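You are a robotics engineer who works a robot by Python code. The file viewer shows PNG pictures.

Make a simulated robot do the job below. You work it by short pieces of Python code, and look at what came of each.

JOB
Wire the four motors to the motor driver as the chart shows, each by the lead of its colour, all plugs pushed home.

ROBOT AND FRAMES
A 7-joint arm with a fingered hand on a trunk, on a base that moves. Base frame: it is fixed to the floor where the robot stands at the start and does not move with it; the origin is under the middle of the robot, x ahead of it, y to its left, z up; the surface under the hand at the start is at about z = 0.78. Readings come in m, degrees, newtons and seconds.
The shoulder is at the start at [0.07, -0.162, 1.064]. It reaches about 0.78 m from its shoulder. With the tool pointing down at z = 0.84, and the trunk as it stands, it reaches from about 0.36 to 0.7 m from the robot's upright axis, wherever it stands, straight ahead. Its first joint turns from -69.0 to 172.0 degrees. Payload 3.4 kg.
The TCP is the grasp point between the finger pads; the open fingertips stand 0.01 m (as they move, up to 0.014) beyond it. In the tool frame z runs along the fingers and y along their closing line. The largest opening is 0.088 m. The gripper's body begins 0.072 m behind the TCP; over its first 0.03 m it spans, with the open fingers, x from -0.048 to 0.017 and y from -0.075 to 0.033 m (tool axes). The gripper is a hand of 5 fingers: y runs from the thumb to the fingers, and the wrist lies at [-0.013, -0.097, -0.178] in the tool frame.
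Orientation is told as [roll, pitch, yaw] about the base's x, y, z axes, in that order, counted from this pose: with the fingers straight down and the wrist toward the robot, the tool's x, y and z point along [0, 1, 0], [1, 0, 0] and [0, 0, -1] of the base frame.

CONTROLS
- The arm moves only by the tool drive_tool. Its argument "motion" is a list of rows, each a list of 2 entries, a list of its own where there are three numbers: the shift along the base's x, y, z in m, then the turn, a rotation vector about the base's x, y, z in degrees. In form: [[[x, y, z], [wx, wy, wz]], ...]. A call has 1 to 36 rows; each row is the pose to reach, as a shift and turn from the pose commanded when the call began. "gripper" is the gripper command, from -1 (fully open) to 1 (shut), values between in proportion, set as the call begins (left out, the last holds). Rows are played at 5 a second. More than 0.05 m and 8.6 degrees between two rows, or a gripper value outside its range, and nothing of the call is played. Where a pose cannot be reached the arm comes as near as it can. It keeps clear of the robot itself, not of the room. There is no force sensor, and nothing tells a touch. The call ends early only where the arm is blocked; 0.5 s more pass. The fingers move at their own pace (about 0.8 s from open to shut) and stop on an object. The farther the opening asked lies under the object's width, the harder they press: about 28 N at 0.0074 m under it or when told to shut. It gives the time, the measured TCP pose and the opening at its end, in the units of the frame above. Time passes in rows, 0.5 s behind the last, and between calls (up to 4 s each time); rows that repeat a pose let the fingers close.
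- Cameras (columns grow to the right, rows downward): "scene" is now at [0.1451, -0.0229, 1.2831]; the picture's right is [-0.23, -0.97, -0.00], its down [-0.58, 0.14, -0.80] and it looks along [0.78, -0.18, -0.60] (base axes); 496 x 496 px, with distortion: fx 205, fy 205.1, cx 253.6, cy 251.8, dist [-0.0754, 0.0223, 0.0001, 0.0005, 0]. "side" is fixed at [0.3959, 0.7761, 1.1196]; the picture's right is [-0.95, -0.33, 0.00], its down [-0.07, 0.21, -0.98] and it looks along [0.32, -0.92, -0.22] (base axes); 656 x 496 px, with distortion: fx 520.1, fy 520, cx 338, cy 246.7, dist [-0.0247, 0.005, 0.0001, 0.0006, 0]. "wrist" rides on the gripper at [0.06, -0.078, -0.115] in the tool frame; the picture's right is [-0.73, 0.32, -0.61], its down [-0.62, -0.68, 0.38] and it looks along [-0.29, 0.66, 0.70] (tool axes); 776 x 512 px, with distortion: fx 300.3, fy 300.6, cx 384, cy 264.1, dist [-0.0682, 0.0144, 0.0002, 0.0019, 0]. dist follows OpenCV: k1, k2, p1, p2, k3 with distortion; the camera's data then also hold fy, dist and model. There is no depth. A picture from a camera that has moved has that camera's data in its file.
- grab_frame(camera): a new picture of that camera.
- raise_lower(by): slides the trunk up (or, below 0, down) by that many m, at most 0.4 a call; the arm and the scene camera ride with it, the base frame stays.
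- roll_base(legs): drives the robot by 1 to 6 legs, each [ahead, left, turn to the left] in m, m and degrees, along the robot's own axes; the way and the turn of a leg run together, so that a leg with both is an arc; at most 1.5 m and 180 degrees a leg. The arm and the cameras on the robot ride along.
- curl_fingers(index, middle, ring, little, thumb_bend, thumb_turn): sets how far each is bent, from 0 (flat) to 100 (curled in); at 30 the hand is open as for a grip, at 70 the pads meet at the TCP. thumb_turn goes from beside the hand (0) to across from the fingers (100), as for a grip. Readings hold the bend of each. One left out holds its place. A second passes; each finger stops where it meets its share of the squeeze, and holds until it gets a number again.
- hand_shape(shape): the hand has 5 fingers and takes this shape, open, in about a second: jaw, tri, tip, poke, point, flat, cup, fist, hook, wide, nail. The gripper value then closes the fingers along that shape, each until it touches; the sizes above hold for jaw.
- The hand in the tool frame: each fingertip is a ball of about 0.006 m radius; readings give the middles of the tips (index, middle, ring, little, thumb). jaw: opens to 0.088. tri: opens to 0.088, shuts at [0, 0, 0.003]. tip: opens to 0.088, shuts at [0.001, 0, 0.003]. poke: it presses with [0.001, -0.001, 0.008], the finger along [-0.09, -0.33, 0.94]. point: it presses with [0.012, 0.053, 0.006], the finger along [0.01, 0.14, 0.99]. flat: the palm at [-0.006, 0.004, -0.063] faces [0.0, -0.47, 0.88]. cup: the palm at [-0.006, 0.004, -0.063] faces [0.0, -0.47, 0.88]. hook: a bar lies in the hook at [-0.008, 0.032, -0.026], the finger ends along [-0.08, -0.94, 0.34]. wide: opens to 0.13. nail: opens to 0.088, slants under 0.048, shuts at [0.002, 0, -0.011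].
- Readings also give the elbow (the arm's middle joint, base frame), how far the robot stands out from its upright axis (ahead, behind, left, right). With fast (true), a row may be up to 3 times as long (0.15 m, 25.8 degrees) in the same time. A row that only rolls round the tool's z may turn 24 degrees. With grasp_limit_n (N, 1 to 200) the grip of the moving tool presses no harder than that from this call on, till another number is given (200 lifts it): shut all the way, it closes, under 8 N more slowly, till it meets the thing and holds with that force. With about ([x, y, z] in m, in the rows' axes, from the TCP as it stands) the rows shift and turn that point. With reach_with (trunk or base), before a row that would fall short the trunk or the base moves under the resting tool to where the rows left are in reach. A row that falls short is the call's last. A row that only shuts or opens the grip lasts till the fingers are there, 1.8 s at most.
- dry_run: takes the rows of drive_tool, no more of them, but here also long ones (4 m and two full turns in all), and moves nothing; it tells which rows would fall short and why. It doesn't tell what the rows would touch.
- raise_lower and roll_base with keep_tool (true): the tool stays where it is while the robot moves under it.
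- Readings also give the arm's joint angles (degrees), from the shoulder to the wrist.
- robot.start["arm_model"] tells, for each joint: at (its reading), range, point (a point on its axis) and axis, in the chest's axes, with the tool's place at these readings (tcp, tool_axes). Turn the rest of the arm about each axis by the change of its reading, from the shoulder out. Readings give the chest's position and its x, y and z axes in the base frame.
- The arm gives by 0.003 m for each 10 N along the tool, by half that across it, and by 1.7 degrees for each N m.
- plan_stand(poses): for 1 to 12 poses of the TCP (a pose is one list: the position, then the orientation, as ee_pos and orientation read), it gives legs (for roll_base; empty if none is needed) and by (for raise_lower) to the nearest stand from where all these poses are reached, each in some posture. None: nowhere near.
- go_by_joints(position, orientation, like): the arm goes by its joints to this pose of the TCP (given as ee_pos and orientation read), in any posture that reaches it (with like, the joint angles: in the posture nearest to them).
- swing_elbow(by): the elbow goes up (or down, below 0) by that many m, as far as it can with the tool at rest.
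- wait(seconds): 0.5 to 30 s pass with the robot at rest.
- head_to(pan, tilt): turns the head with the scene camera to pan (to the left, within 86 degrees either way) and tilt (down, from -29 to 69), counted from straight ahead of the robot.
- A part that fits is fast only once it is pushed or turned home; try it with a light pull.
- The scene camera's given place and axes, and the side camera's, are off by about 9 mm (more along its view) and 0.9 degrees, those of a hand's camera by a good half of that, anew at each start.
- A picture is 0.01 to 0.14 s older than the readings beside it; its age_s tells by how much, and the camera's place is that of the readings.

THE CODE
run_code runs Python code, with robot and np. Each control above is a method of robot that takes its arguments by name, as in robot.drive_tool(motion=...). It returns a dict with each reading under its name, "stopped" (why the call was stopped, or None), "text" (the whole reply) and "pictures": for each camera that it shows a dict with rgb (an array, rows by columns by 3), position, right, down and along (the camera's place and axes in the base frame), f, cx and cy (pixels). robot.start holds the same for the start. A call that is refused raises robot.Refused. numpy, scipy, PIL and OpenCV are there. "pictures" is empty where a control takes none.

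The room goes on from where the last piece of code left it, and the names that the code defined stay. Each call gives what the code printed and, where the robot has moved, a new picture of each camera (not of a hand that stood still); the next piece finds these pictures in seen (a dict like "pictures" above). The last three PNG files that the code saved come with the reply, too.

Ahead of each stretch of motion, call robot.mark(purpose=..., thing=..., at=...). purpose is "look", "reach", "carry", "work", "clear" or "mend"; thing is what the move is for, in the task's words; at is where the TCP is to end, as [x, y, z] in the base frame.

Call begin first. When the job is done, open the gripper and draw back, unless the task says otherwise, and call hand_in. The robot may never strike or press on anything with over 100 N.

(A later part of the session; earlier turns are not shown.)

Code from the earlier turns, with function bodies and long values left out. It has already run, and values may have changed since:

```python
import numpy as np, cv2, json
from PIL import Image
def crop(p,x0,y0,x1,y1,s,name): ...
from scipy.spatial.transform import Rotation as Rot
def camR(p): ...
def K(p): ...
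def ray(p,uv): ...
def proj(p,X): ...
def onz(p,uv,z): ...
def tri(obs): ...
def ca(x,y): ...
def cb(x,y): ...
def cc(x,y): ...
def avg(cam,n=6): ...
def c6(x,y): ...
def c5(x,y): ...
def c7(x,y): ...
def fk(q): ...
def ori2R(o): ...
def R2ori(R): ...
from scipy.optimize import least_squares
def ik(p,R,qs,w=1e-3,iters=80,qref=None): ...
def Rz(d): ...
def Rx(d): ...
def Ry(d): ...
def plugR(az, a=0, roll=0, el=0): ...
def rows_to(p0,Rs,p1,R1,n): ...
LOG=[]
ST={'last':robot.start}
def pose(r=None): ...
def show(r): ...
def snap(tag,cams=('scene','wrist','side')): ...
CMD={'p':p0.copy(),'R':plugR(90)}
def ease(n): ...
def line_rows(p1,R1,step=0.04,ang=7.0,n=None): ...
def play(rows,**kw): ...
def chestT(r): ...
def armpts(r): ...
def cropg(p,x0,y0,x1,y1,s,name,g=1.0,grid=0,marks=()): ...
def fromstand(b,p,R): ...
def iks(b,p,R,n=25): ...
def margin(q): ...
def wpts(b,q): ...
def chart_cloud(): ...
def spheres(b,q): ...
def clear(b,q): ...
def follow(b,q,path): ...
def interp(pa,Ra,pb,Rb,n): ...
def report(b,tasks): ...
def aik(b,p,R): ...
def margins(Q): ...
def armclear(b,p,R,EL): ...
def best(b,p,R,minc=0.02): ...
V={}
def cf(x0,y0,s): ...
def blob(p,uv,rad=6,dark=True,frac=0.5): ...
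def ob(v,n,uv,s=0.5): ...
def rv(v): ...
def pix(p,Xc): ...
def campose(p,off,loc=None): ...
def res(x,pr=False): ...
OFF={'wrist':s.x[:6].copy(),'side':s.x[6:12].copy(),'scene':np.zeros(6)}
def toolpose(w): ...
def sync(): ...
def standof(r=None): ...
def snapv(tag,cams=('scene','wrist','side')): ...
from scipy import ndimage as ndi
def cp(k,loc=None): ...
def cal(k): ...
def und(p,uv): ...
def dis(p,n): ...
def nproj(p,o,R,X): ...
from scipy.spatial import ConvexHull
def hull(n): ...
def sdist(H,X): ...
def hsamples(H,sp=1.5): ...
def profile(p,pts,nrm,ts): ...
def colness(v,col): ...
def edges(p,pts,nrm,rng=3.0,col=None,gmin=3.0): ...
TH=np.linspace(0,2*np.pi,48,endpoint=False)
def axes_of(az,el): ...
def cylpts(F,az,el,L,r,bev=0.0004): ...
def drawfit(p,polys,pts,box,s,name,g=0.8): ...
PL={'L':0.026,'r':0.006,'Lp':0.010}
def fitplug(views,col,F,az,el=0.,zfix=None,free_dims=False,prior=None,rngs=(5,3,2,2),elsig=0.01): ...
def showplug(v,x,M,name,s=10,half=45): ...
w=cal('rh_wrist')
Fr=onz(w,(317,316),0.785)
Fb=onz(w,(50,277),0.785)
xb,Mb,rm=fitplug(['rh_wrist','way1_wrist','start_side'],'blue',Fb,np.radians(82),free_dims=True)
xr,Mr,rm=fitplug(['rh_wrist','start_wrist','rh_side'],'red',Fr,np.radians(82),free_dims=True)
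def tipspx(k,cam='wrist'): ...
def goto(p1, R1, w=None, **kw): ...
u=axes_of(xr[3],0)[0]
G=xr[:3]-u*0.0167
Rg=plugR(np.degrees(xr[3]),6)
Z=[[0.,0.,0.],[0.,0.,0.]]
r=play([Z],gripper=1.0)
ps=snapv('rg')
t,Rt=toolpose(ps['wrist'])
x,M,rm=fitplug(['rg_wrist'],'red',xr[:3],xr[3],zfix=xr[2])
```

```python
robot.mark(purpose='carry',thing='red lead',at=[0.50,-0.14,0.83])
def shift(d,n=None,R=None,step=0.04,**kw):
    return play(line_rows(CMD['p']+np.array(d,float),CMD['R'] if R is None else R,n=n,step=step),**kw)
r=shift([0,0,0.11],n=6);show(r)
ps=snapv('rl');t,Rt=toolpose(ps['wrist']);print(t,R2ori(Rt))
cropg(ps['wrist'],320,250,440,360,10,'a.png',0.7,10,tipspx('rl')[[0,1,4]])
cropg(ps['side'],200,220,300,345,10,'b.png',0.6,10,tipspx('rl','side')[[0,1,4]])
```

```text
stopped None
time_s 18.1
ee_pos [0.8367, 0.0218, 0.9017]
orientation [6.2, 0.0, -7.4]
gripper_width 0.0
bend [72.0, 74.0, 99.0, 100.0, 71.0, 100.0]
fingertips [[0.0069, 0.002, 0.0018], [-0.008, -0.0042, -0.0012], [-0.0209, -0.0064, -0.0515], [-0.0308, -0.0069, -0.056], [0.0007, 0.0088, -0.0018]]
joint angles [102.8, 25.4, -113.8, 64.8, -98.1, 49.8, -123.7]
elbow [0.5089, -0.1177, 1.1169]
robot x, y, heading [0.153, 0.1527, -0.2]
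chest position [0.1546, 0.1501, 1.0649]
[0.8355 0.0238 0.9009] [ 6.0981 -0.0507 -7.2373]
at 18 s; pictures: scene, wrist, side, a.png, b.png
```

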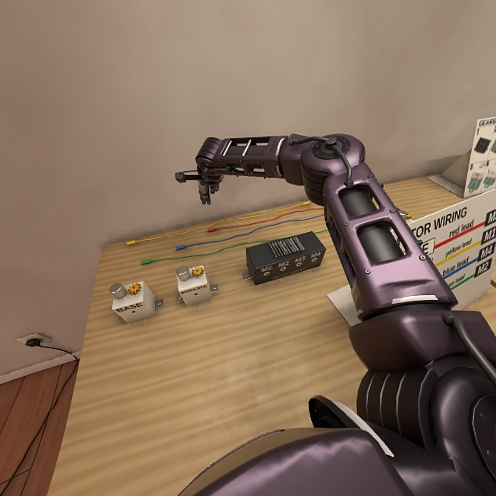

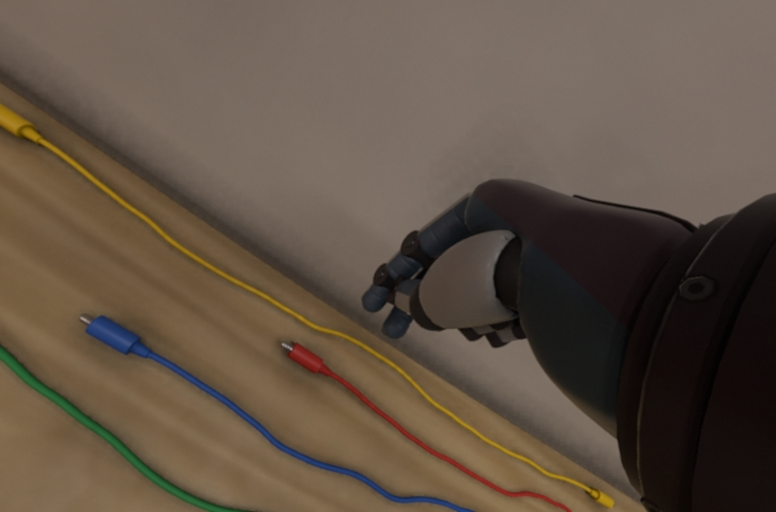

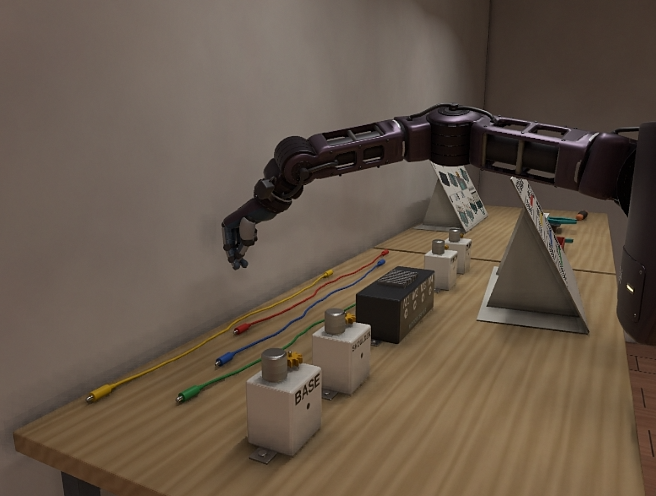

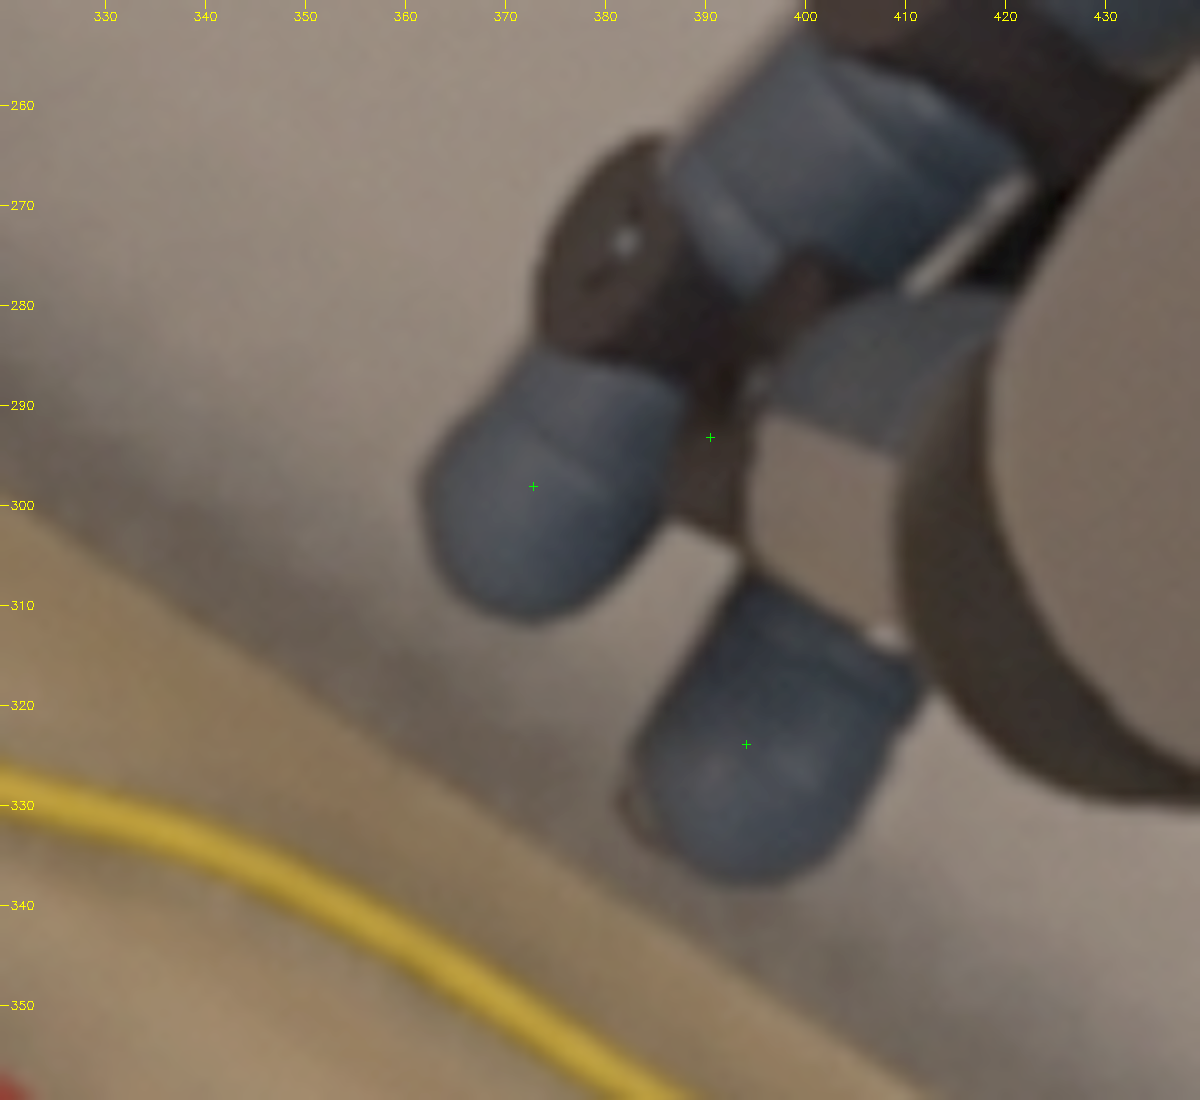

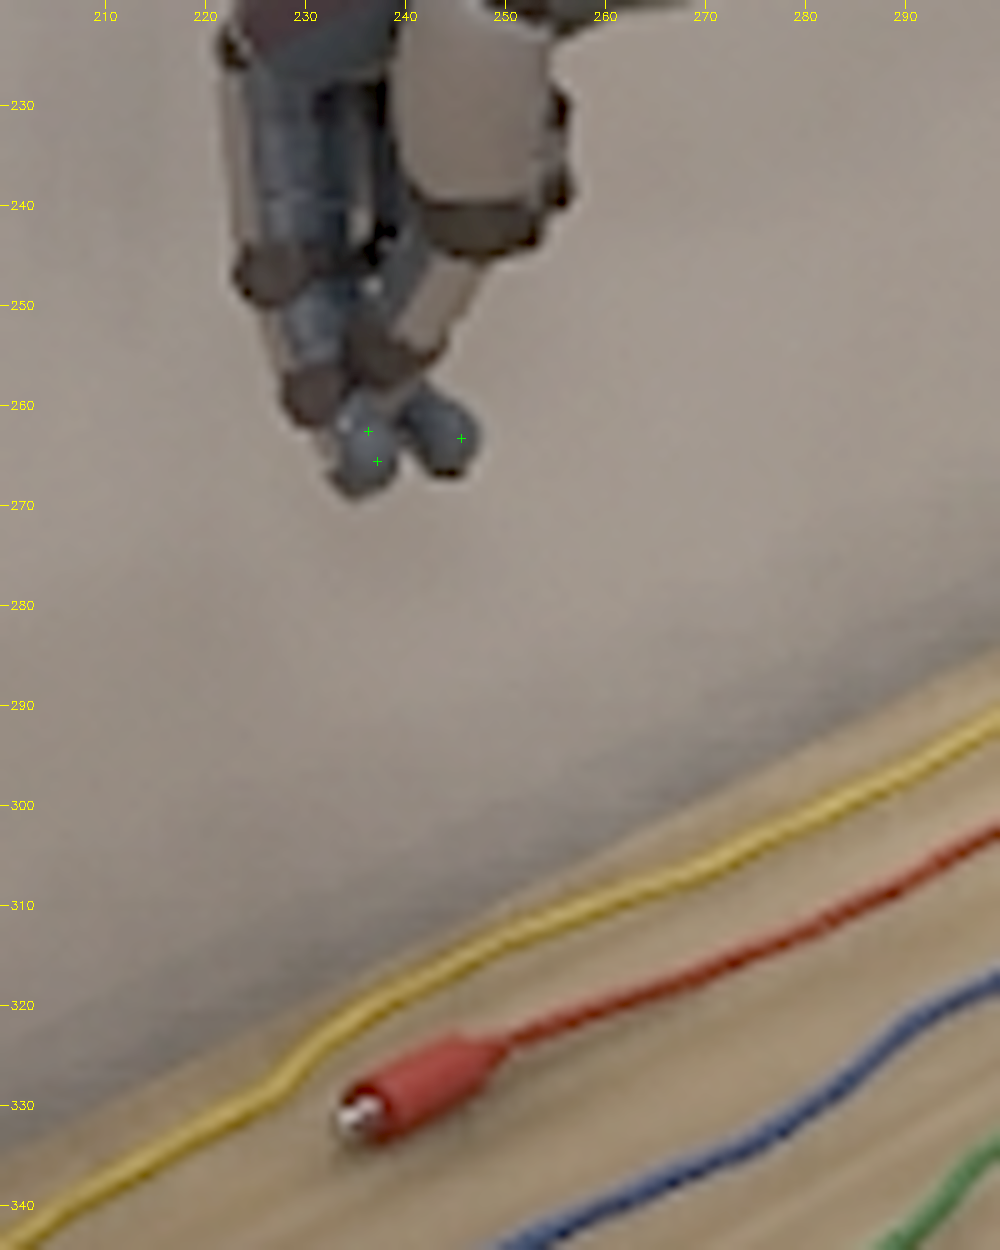

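```python
SPH=np.array([[np.cos(a)*np.cos(b),np.sin(a)*np.cos(b),np.sin(b)] for a in np.linspace(0,2*np.pi,36,endpoint=False) for b in np.linspace(-1.5,1.5,21)])
def tipsover(k,cam,box,s,rad=0.0057,g=0.6):
    t,Rt=toolpose(V[k+'_wrist']);f=np.array(V[k+'_wrist']['rd']['fingertips']);p=V[k+'_'+cam];o,R=cp(p)
    return drawfit(p,[hull(nproj(p,o,R,t+Rt@f[i]+SPH*rad)) for i in (0,1,4)],None,box,s,None,g)
Image.fromarray(np.hstack([tipsover(k,'wrist',(340,255,420,360),7) for k in ('rd','rg','rl')])).save('a.png')
Image.fromarray(np.hstack([cropg(V[k+'_side'],222,305,262,340,16,None,0.6,10) for k in ('rh','rd','rg')])).save('b.png')
Image.fromarray(np.hstack([cropg(V[k+'_wrist'],0,190,140,300,6,None,0.8,10) for k in ('rd','rg')])).save('c.png')
print(LOG[-2][1]['text'])
```

```text
time_s: 16.0
ee_pos: [0.8371, 0.0226, 0.7901]
orientation: [6.2, 0.0, -7.3]
gripper_width: 0.0095
shape: tri
bend: [67.0, 68.0, 97.0, 98.0, 67.0, 100.0]
fingertips: [[0.0031, 0.0094, 0.0024], [-0.0079, 0.0088, 0.0026], [-0.0211, -0.0052, -0.0488], [-0.0306, -0.0061, -0.0528], [0.0003, -0.0092, 0.002]]
joint angles: [91.8, 23.0, -118.2, 60.7, -106.1, 38.8, -116.8]
elbow: [0.5144, -0.1081, 1.0613]
joints allow a turn about the tool's z of: [50.0, -20.0]
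trunk travel left (down, up): [-0.551, 0.389]
robot x, y, heading: [0.153, 0.1527, -0.2]
stands out: [0.725, 0.261, 0.261, 0.337]
chest position: [0.1553, 0.1498, 1.0643]
chest axes: [[1.0, -0.0033, -0.0007], [0.0033, 1.0, 0.0013], [0.0007, -0.0013, 1.0]]
head pan, tilt: [-24.9, 48.0]
at 18 s; pictures: a.png, b.png, c.png
```

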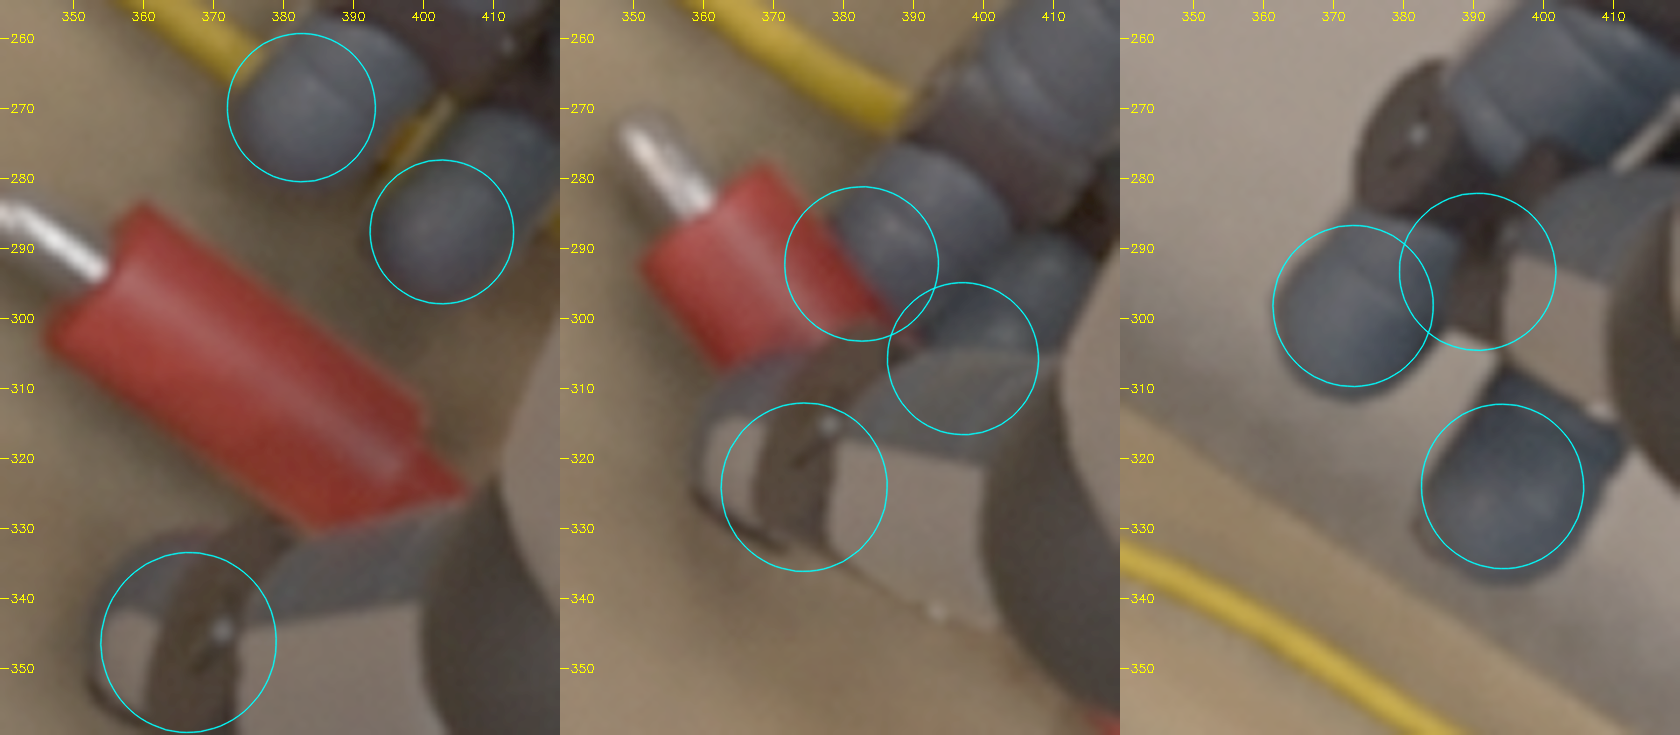

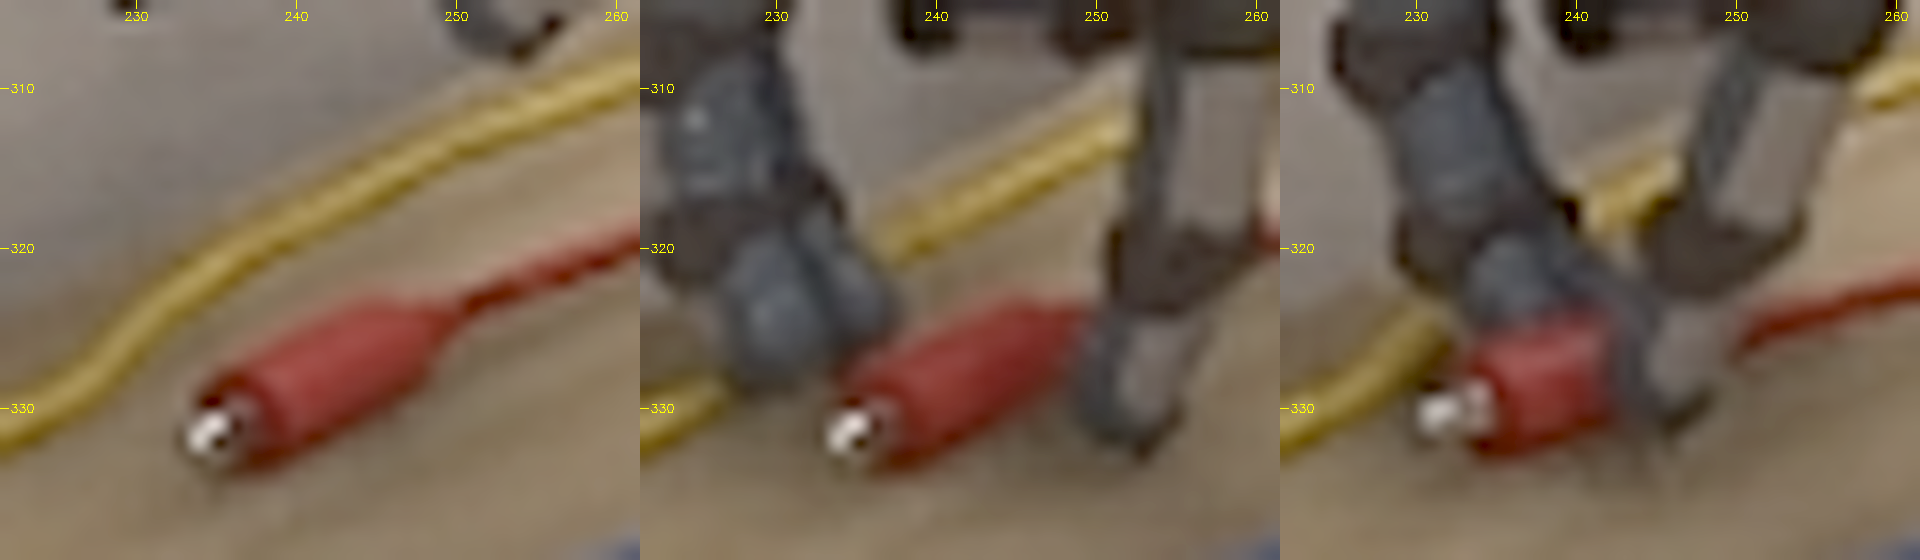

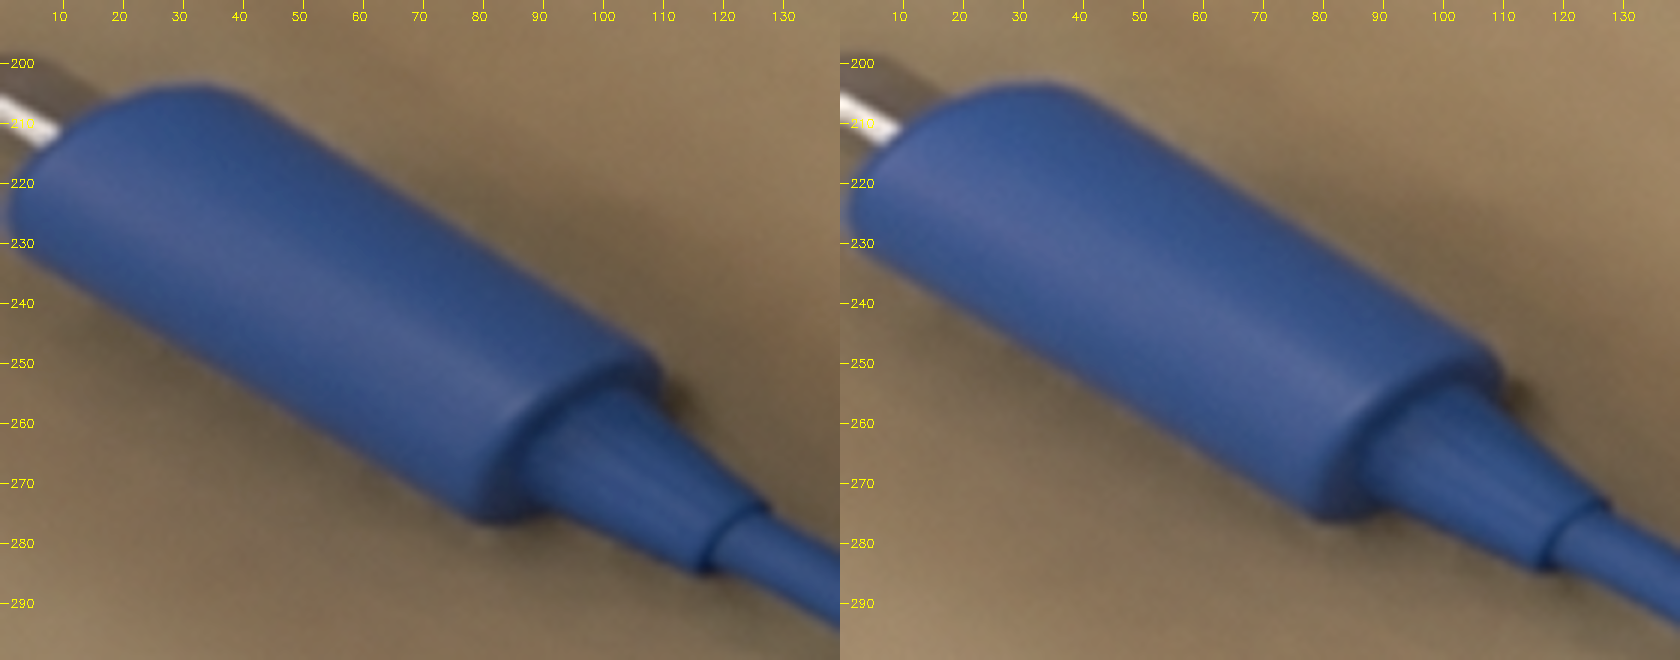

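```python
w=cal('rl_wrist')
for uv in [(20,92),(200,222),(320,300),(550,445),(620,496)]:
    X=onz(w,uv,0.7805);print(uv,X,Rz(6.2)@X)
w=cal('rh_wrist')
for uv in [(0,25),(150,130),(300,232)]:
    X=onz(w,uv,0.7805);print(uv,X,Rz(6.2)@X)
w=cal('way2_wrist')
for uv in [(25,177),(120,242),(28,190),(118,252)]:
    print(uv,Rz(6.2)@onz(w,uv,0.0),Rz(6.2)@onz(w,uv,0.08))
w=cal('rl_wrist')
xr2,M,rm=fitplug(['rl_wrist','rl_side'],'red',onz(w,(292,349),0.7869),np.radians(80));print(xr2,np.degrees(xr2[3:5]),rm)
xb2,M,rm=fitplug(['rl_wrist','rl_side'],'blue',xb[:3],xb[3]);print(xb2,np.degrees(xb2[3:5]),rm)
xb3,M,rm=fitplug(['rd_wrist','rd_side'],'blue',xb[:3],xb[3]);print(xb3,np.degrees(xb3[3:5]),rm)
cropg(V['way2_wrist'],0,80,330,300,4,'a.png',0.7,20)
```

```text
(20, 92) [0.9224 0.3075 0.7805] [0.8838 0.4053 0.7805]
(200, 222) [0.9    0.1489 0.7805] [0.8786 0.2453 0.7805]
(320, 300) [0.8892 0.0309 0.7805] [0.8806 0.1268 0.7805]
(550, 445) [ 0.8577 -0.2864  0.7805] [ 0.8837 -0.1921  0.7805]
(620, 496) [ 0.8337 -0.4291  0.7805] [ 0.8752 -0.3366  0.7805]
(0, 25) [0.9159 0.2729 0.7805] [0.881  0.3702 0.7805]
(150, 130) [0.904  0.1808 0.7805] [0.8792 0.2774 0.7805]
(300, 232) [0.8918 0.0687 0.7805] [0.8791 0.1646 0.7805]
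(25, 177) [0.9096 1.0576 0.    ] [0.8836 1.0077 0.08  ]
(120, 242) [0.9145 0.7713 0.    ] [0.8881 0.7431 0.08  ]
(28, 190) [0.8856 1.0231 0.    ] [0.8614 0.9758 0.08  ]
(118, 252) [0.8874 0.752  0.    ] [0.8631 0.7253 0.08  ]
[0.8365 0.0377 0.7873 1.435  0.0001 0.0255 0.0063] [82.2218  0.0052] [0.08856095995190216, 0.31383359676580014]
[0.7986 0.1538 0.787  1.4636 0.0001 0.0255 0.0063] [83.8579  0.0059] [0.08345872021571665, 0.15452197305822324]
[0.7989 0.1525 0.7869 1.4686 0.0023 0.0255 0.0063] [84.1461  0.1318] [0.09800222465864294, 0.17861741682746057]
at 18 s; pictures: a.png
```

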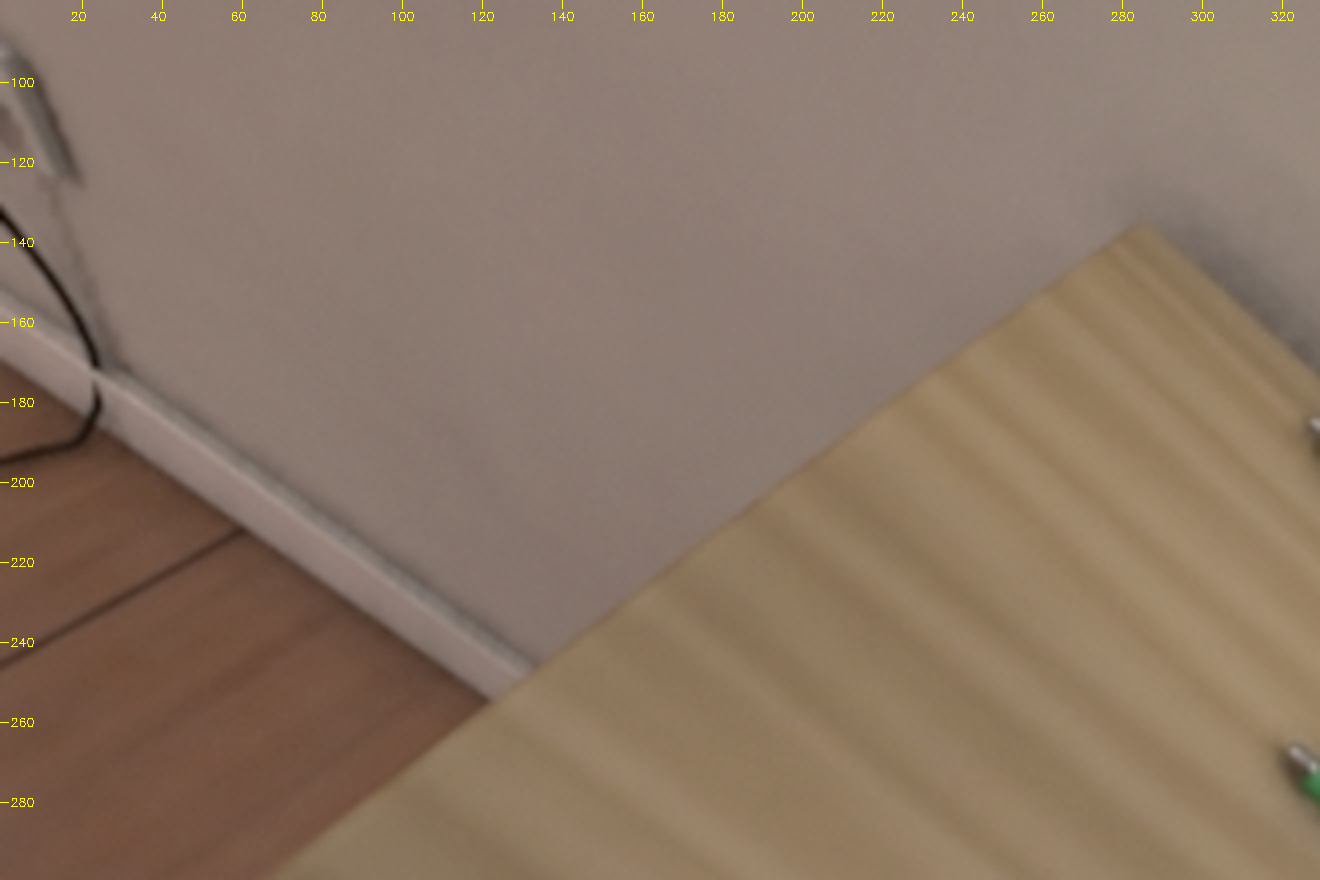

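```python
xr=np.r_[(xr[:3]+xr2[:3])/2,xr2[3:]];xr[2]=0.787
robot.mark(purpose='mend',thing='red lead',at=[0.834,0.022,0.785])
r=robot.hand_shape(shape='nail');ST['last']=r;show(r)
u=axes_of(xr[3],0)[0];G=xr[:3]-u*0.017;G[2]=0.815;Rg=plugR(np.degrees(xr[3]),5)
r=shift(G-np.array([0.8350,0.0210,0.9003]),R=Rg,n=6,gripper=0.48);show(r)
ps=snapv('rh2');t,Rt=toolpose(ps['wrist']);print(t,R2ori(Rt))
tipsover('rh2','wrist',(300,220,470,370),8);Image.fromarray(tipsover('rh2','wrist',(300,220,470,370),8)).save('a.png')
Image.fromarray(tipsover('rh2','side',(200,260,290,345),14)).save('b.png')
```

```text
stopped None
time_s 19.1
ee_pos [0.8366, 0.0217, 0.9015]
orientation [6.1, 0.0, -7.3]
gripper_width 0.0811
bend [32.0, 92.0, 96.0, 98.0, 32.0, 98.0]
fingertips [[0.0022, 0.0473, 0.0032], [-0.0073, -0.0046, -0.0376], [-0.0203, -0.0053, -0.0486], [-0.031, -0.0073, -0.0546], [-0.0004, -0.045, 0.0031]]
joint angles [102.8, 25.4, -113.8, 64.8, -98.2, 49.7, -123.7]
elbow [0.5089, -0.1177, 1.1169]
robot x, y, heading [0.153, 0.1527, -0.2]
chest position [0.1546, 0.1501, 1.0649]
stopped None
time_s 21.2
ee_pos [0.8362, 0.0212, 0.8165]
orientation [5.7, -0.1, -7.7]
gripper_width 0.0231
bend [71.0, 93.0, 95.0, 96.0, 50.0, 100.0]
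fingertips [[0.0021, 0.0155, -0.0112], [-0.0082, -0.0026, -0.0392], [-0.0212, -0.0066, -0.0469], [-0.0312, -0.0067, -0.0518], [0.0007, -0.018, -0.0118]]
joint angles [94.3, 24.1, -116.6, 63.1, -106.2, 42.6, -116.9]
elbow [0.515, -0.1144, 1.0755]
robot x, y, heading [0.153, 0.1527, -0.2]
chest position [0.1546, 0.1502, 1.0649]
[0.8351 0.0223 0.8162] [ 5.4397 -0.1941 -7.642 ]
at 21 s; pictures: scene, wrist, side, a.png, b.png
```

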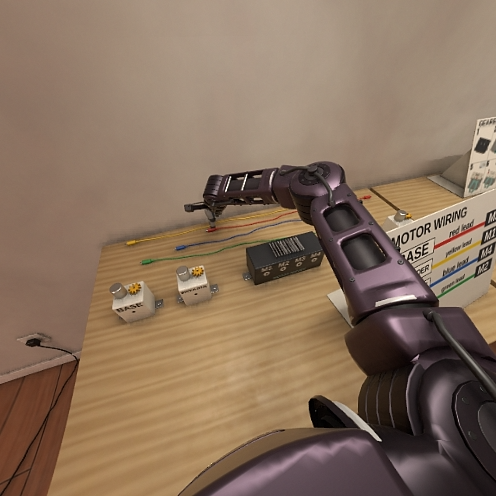

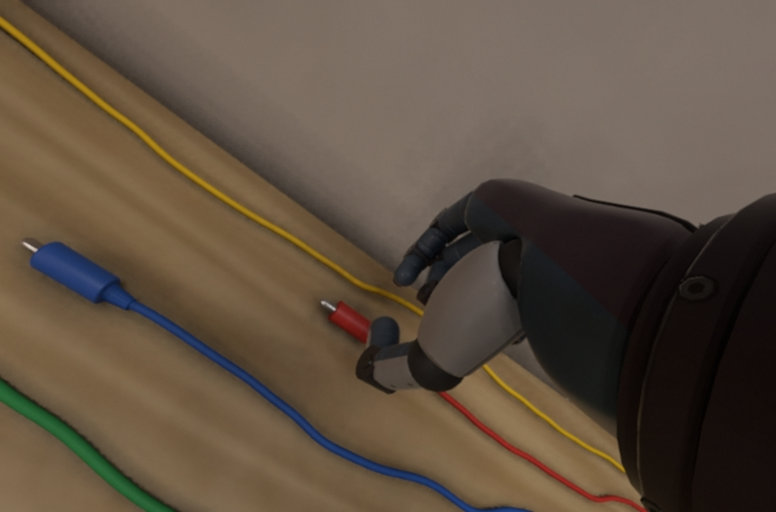

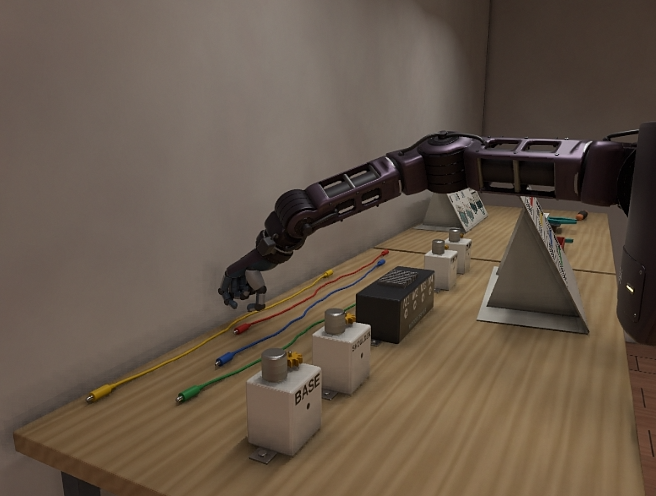

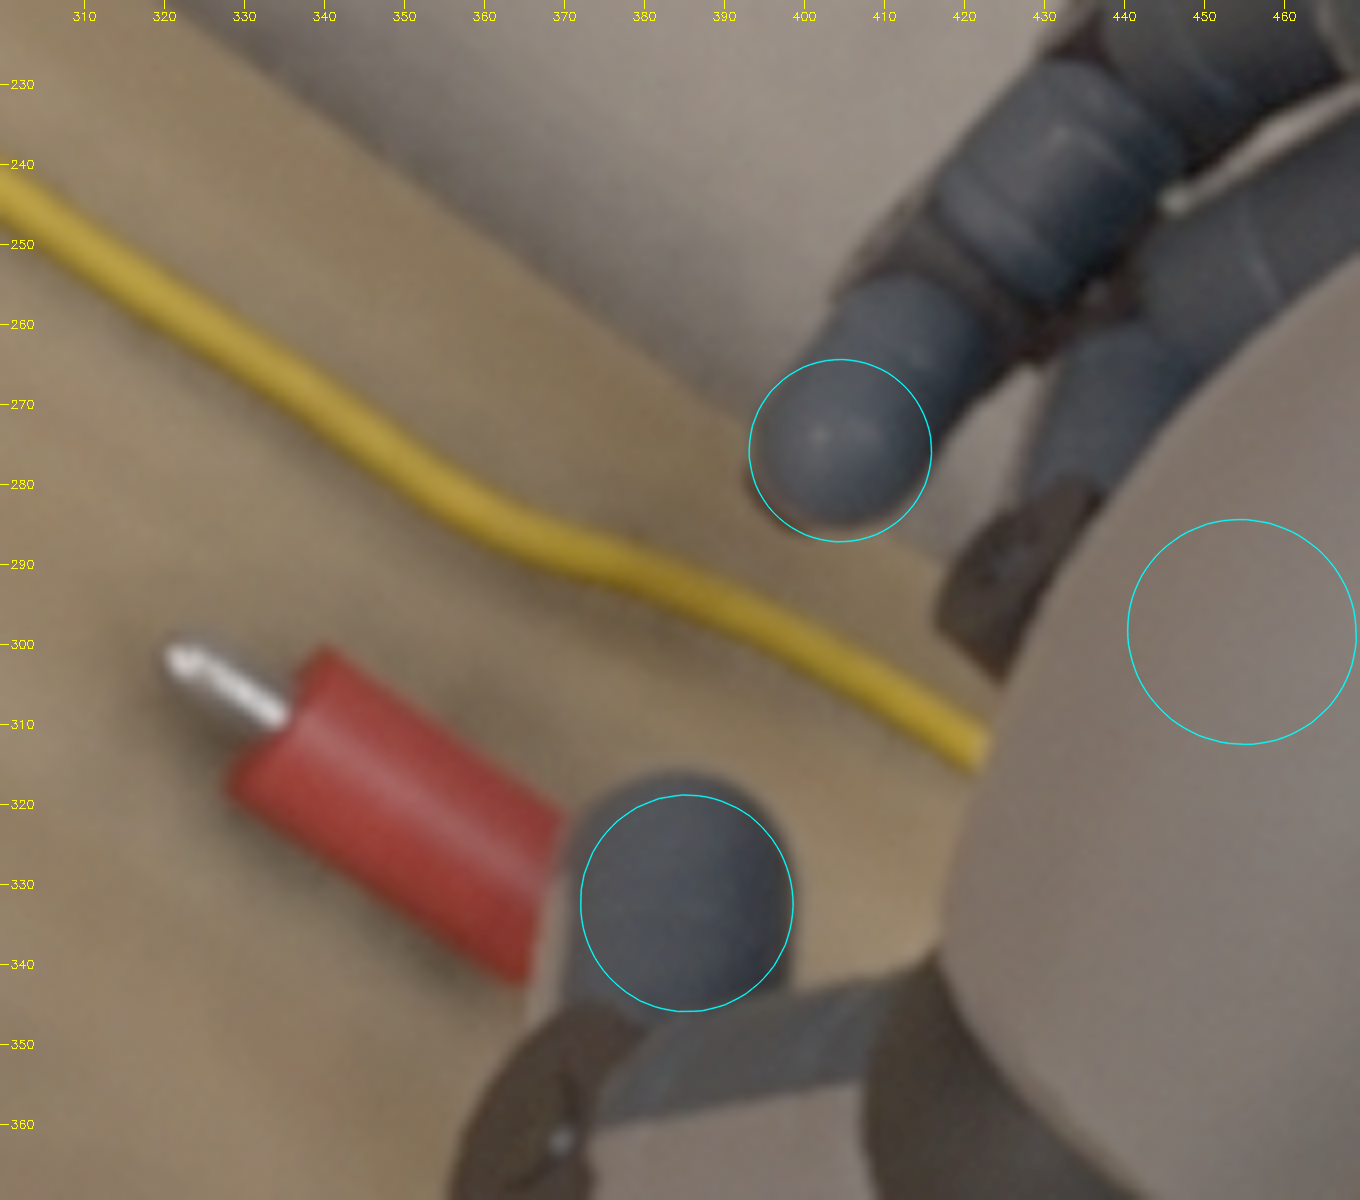

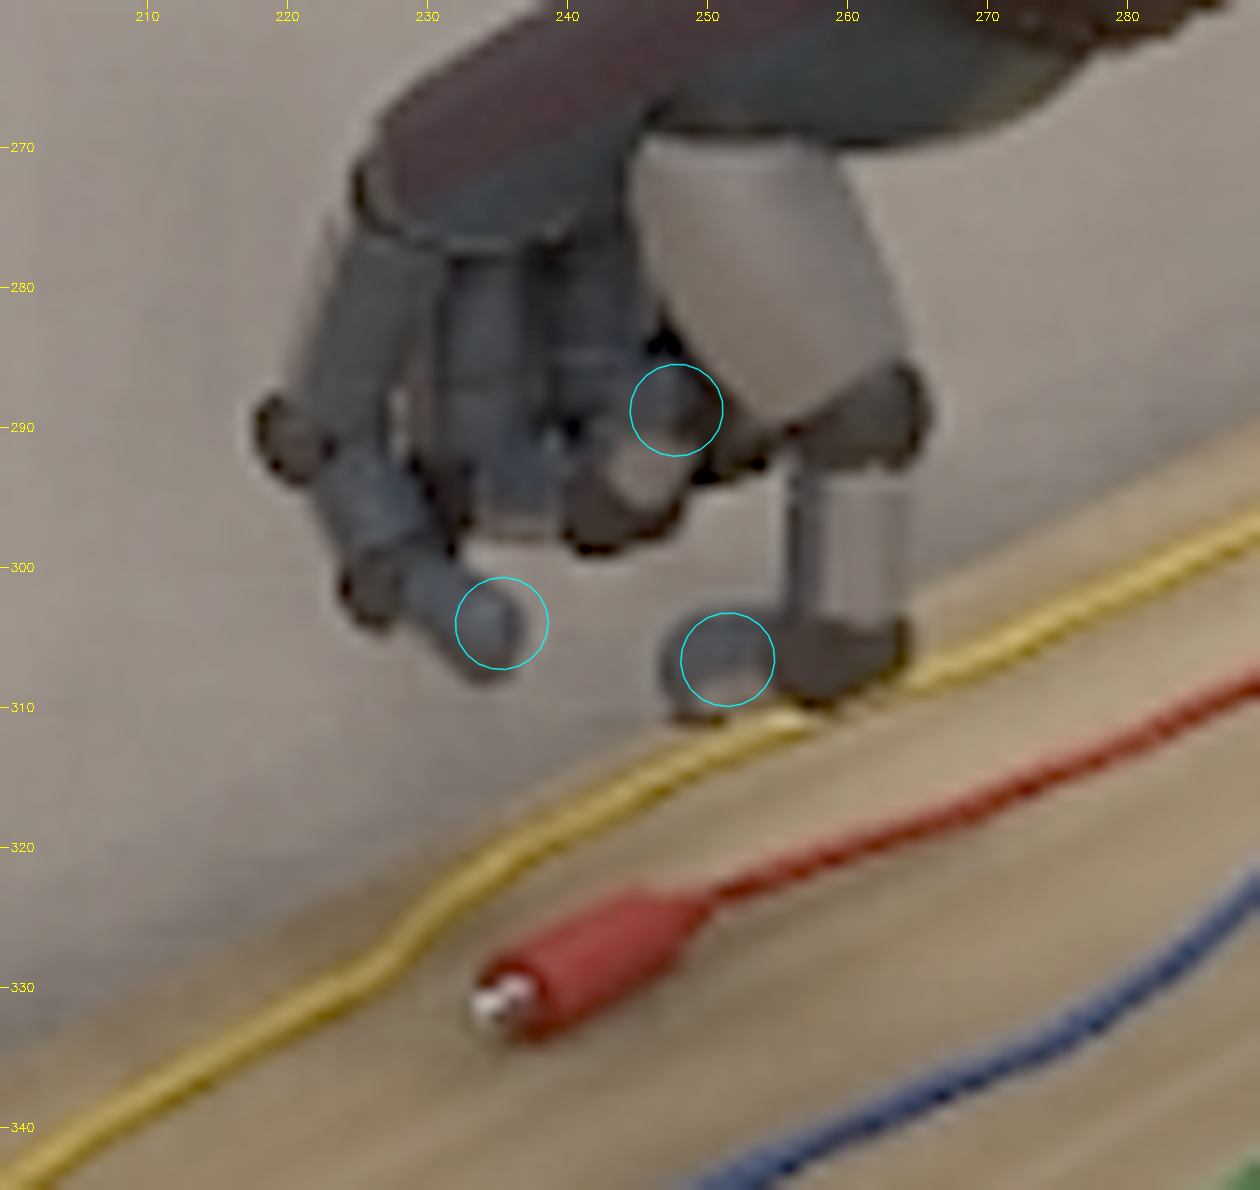

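```python
def estpose(k):
    w=V[k+'_wrist'];rd=w['rd'];t1,R1=toolpose(w);t2,R2=pose(rd);_,t3,R3=armpts(rd)
    Rm=Rot.from_matrix([R1,R2]).mean().as_matrix();return (t1+t2)/2,Rm
PN=np.array([0.0014,-0.0006,-0.0115])
t,Rt=estpose('rh2')
x,M,rm=fitplug(['rh2_wrist'],'red',xr[:3],xr[3],zfix=0.787);print(x,np.degrees(x[3]),rm)
u=axes_of(x[3],0)[0];Gp=x[:3]-u*0.016;Gp[2]=0.7805+0.0045;Rg=plugR(np.degrees(x[3]),5);G=Gp-Rg@PN
t1=toolpose(V['rh2_wrist'])[0];print(G,t,t1)
d=G-t1;d[2]=G[2]-t[2]
r=shift(d,R=Rg@Rt.T@CMD['R'],n=5);show(r)
ps=snapv('rd2');print(estpose('rd2')[0],R2ori(estpose('rd2')[1]))
Image.fromarray(tipsover('rd2','wrist',(320,230,470,370),8)).save('a.png')
Image.fromarray(tipsover('rd2','side',(200,280,290,345),14)).save('b.png')
```

```text
[0.8376 0.038  0.787  1.4382 0.0001 0.0255 0.0062] 82.40526626933732 [0.15592134085196108]
[0.8361 0.0217 0.7734] [0.8357 0.0217 0.8163] [0.8351 0.0223 0.8162]
stopped None
time_s 22.6
ee_pos [0.8357, 0.0209, 0.7747]
orientation [4.9, 0.3, -7.6]
gripper_width 0.0232
bend [71.0, 93.0, 95.0, 96.0, 50.0, 100.0]
fingertips [[0.0023, 0.0163, -0.0113], [-0.0081, -0.0026, -0.0387], [-0.0205, -0.0057, -0.046], [-0.0312, -0.0067, -0.0518], [0.0007, -0.018, -0.0118]]
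joint angles [89.4, 21.9, -117.3, 58.5, -108.2, 39.4, -116.6]
elbow [0.5164, -0.1058, 1.0506]
robot x, y, heading [0.153, 0.1527, -0.2]
chest position [0.1541, 0.1503, 1.065]
[0.8352 0.0216 0.7753] [ 4.8091  0.2032 -7.5344]
at 23 s; pictures: scene, wrist, side, a.png, b.png
```

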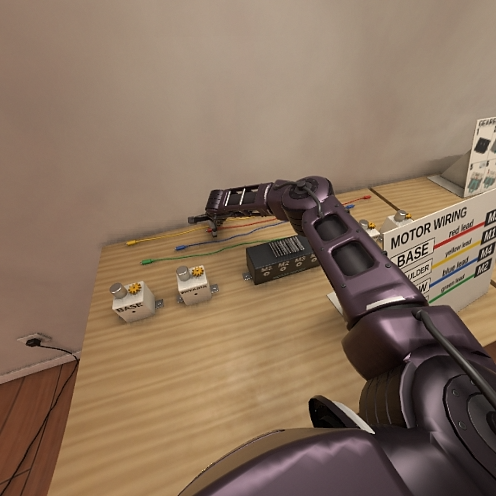

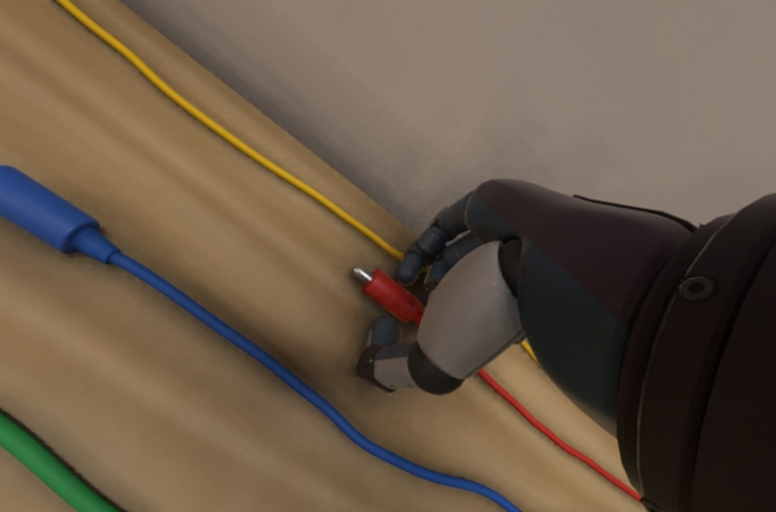

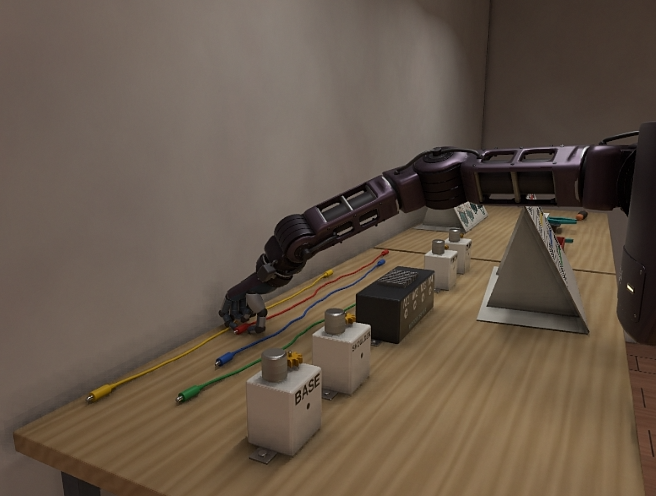

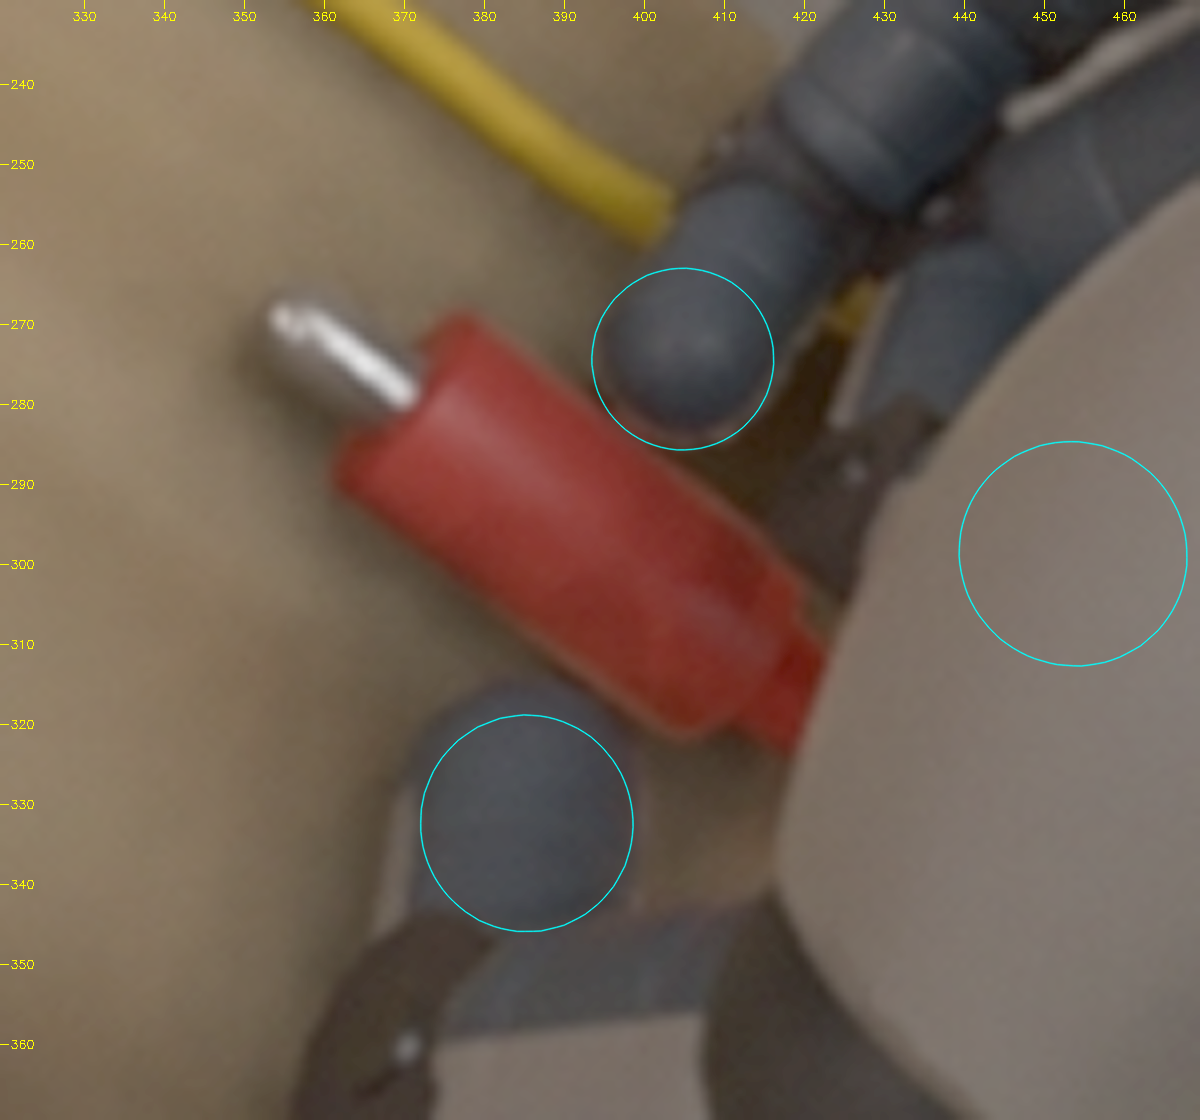

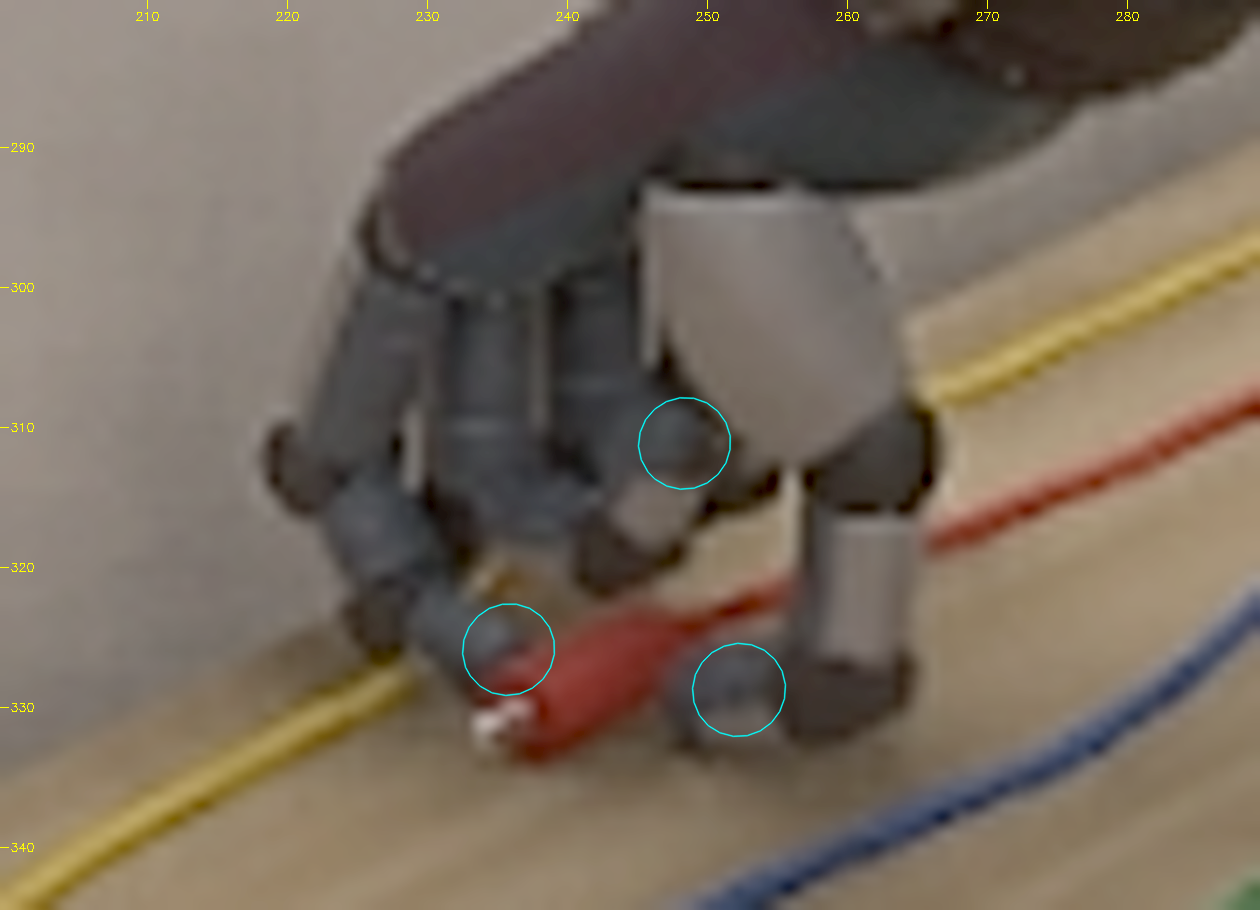

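```python
r=play([Z],gripper=1.0,grasp_limit_n=5);show(r)
ps=snapv('rg2')
r=play([[[0,0,0.008*i],[0,0,0]] for i in range(1,6)]);show(r)
ps=snapv('rl2')
Image.fromarray(np.hstack([tipsover(k,'wrist',(340,240,440,360),8) for k in ('rg2','rl2')])).save('a.png')
Image.fromarray(np.hstack([cropg(V[k+'_side'],212,275,272,342,14,None,0.6,10) for k in ('rg2','rl2')])).save('b.png')
```

```text
stopped None
time_s 23.3
ee_pos [0.8375, 0.0209, 0.7757]
orientation [4.8, 0.0, -7.6]
gripper_width 0.0137
bend [73.0, 93.0, 95.0, 96.0, 50.0, 100.0]
fingertips [[0.0025, 0.011, -0.0098], [-0.0081, -0.0026, -0.0387], [-0.0205, -0.0057, -0.046], [-0.0312, -0.0067, -0.0518], [0.0016, -0.0122, -0.0111]]
joint angles [89.4, 21.9, -117.3, 58.3, -108.2, 39.4, -116.7]
elbow [0.5164, -0.1058, 1.0506]
robot x, y, heading [0.153, 0.1527, -0.2]
chest position [0.1541, 0.1502, 1.065]
stopped None
time_s 24.9
ee_pos [0.8342, 0.0202, 0.8123]
orientation [4.7, 0.4, -7.6]
gripper_width 0.0088
bend [74.0, 99.0, 100.0, 100.0, 50.0, 100.0]
fingertips [[0.004, 0.0085, -0.0111], [-0.0072, -0.0022, -0.0475], [-0.0208, -0.0055, -0.0528], [-0.0302, -0.0059, -0.057], [0.0027, -0.0121, -0.012]]
joint angles [94.0, 23.5, -117.5, 62.5, -106.0, 42.5, -117.1]
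elbow [0.5148, -0.1102, 1.078]
robot x, y, heading [0.153, 0.1527, -0.2]
chest position [0.1543, 0.1511, 1.0688]
at 25 s; pictures: scene, wrist, side, a.png, b.png
```

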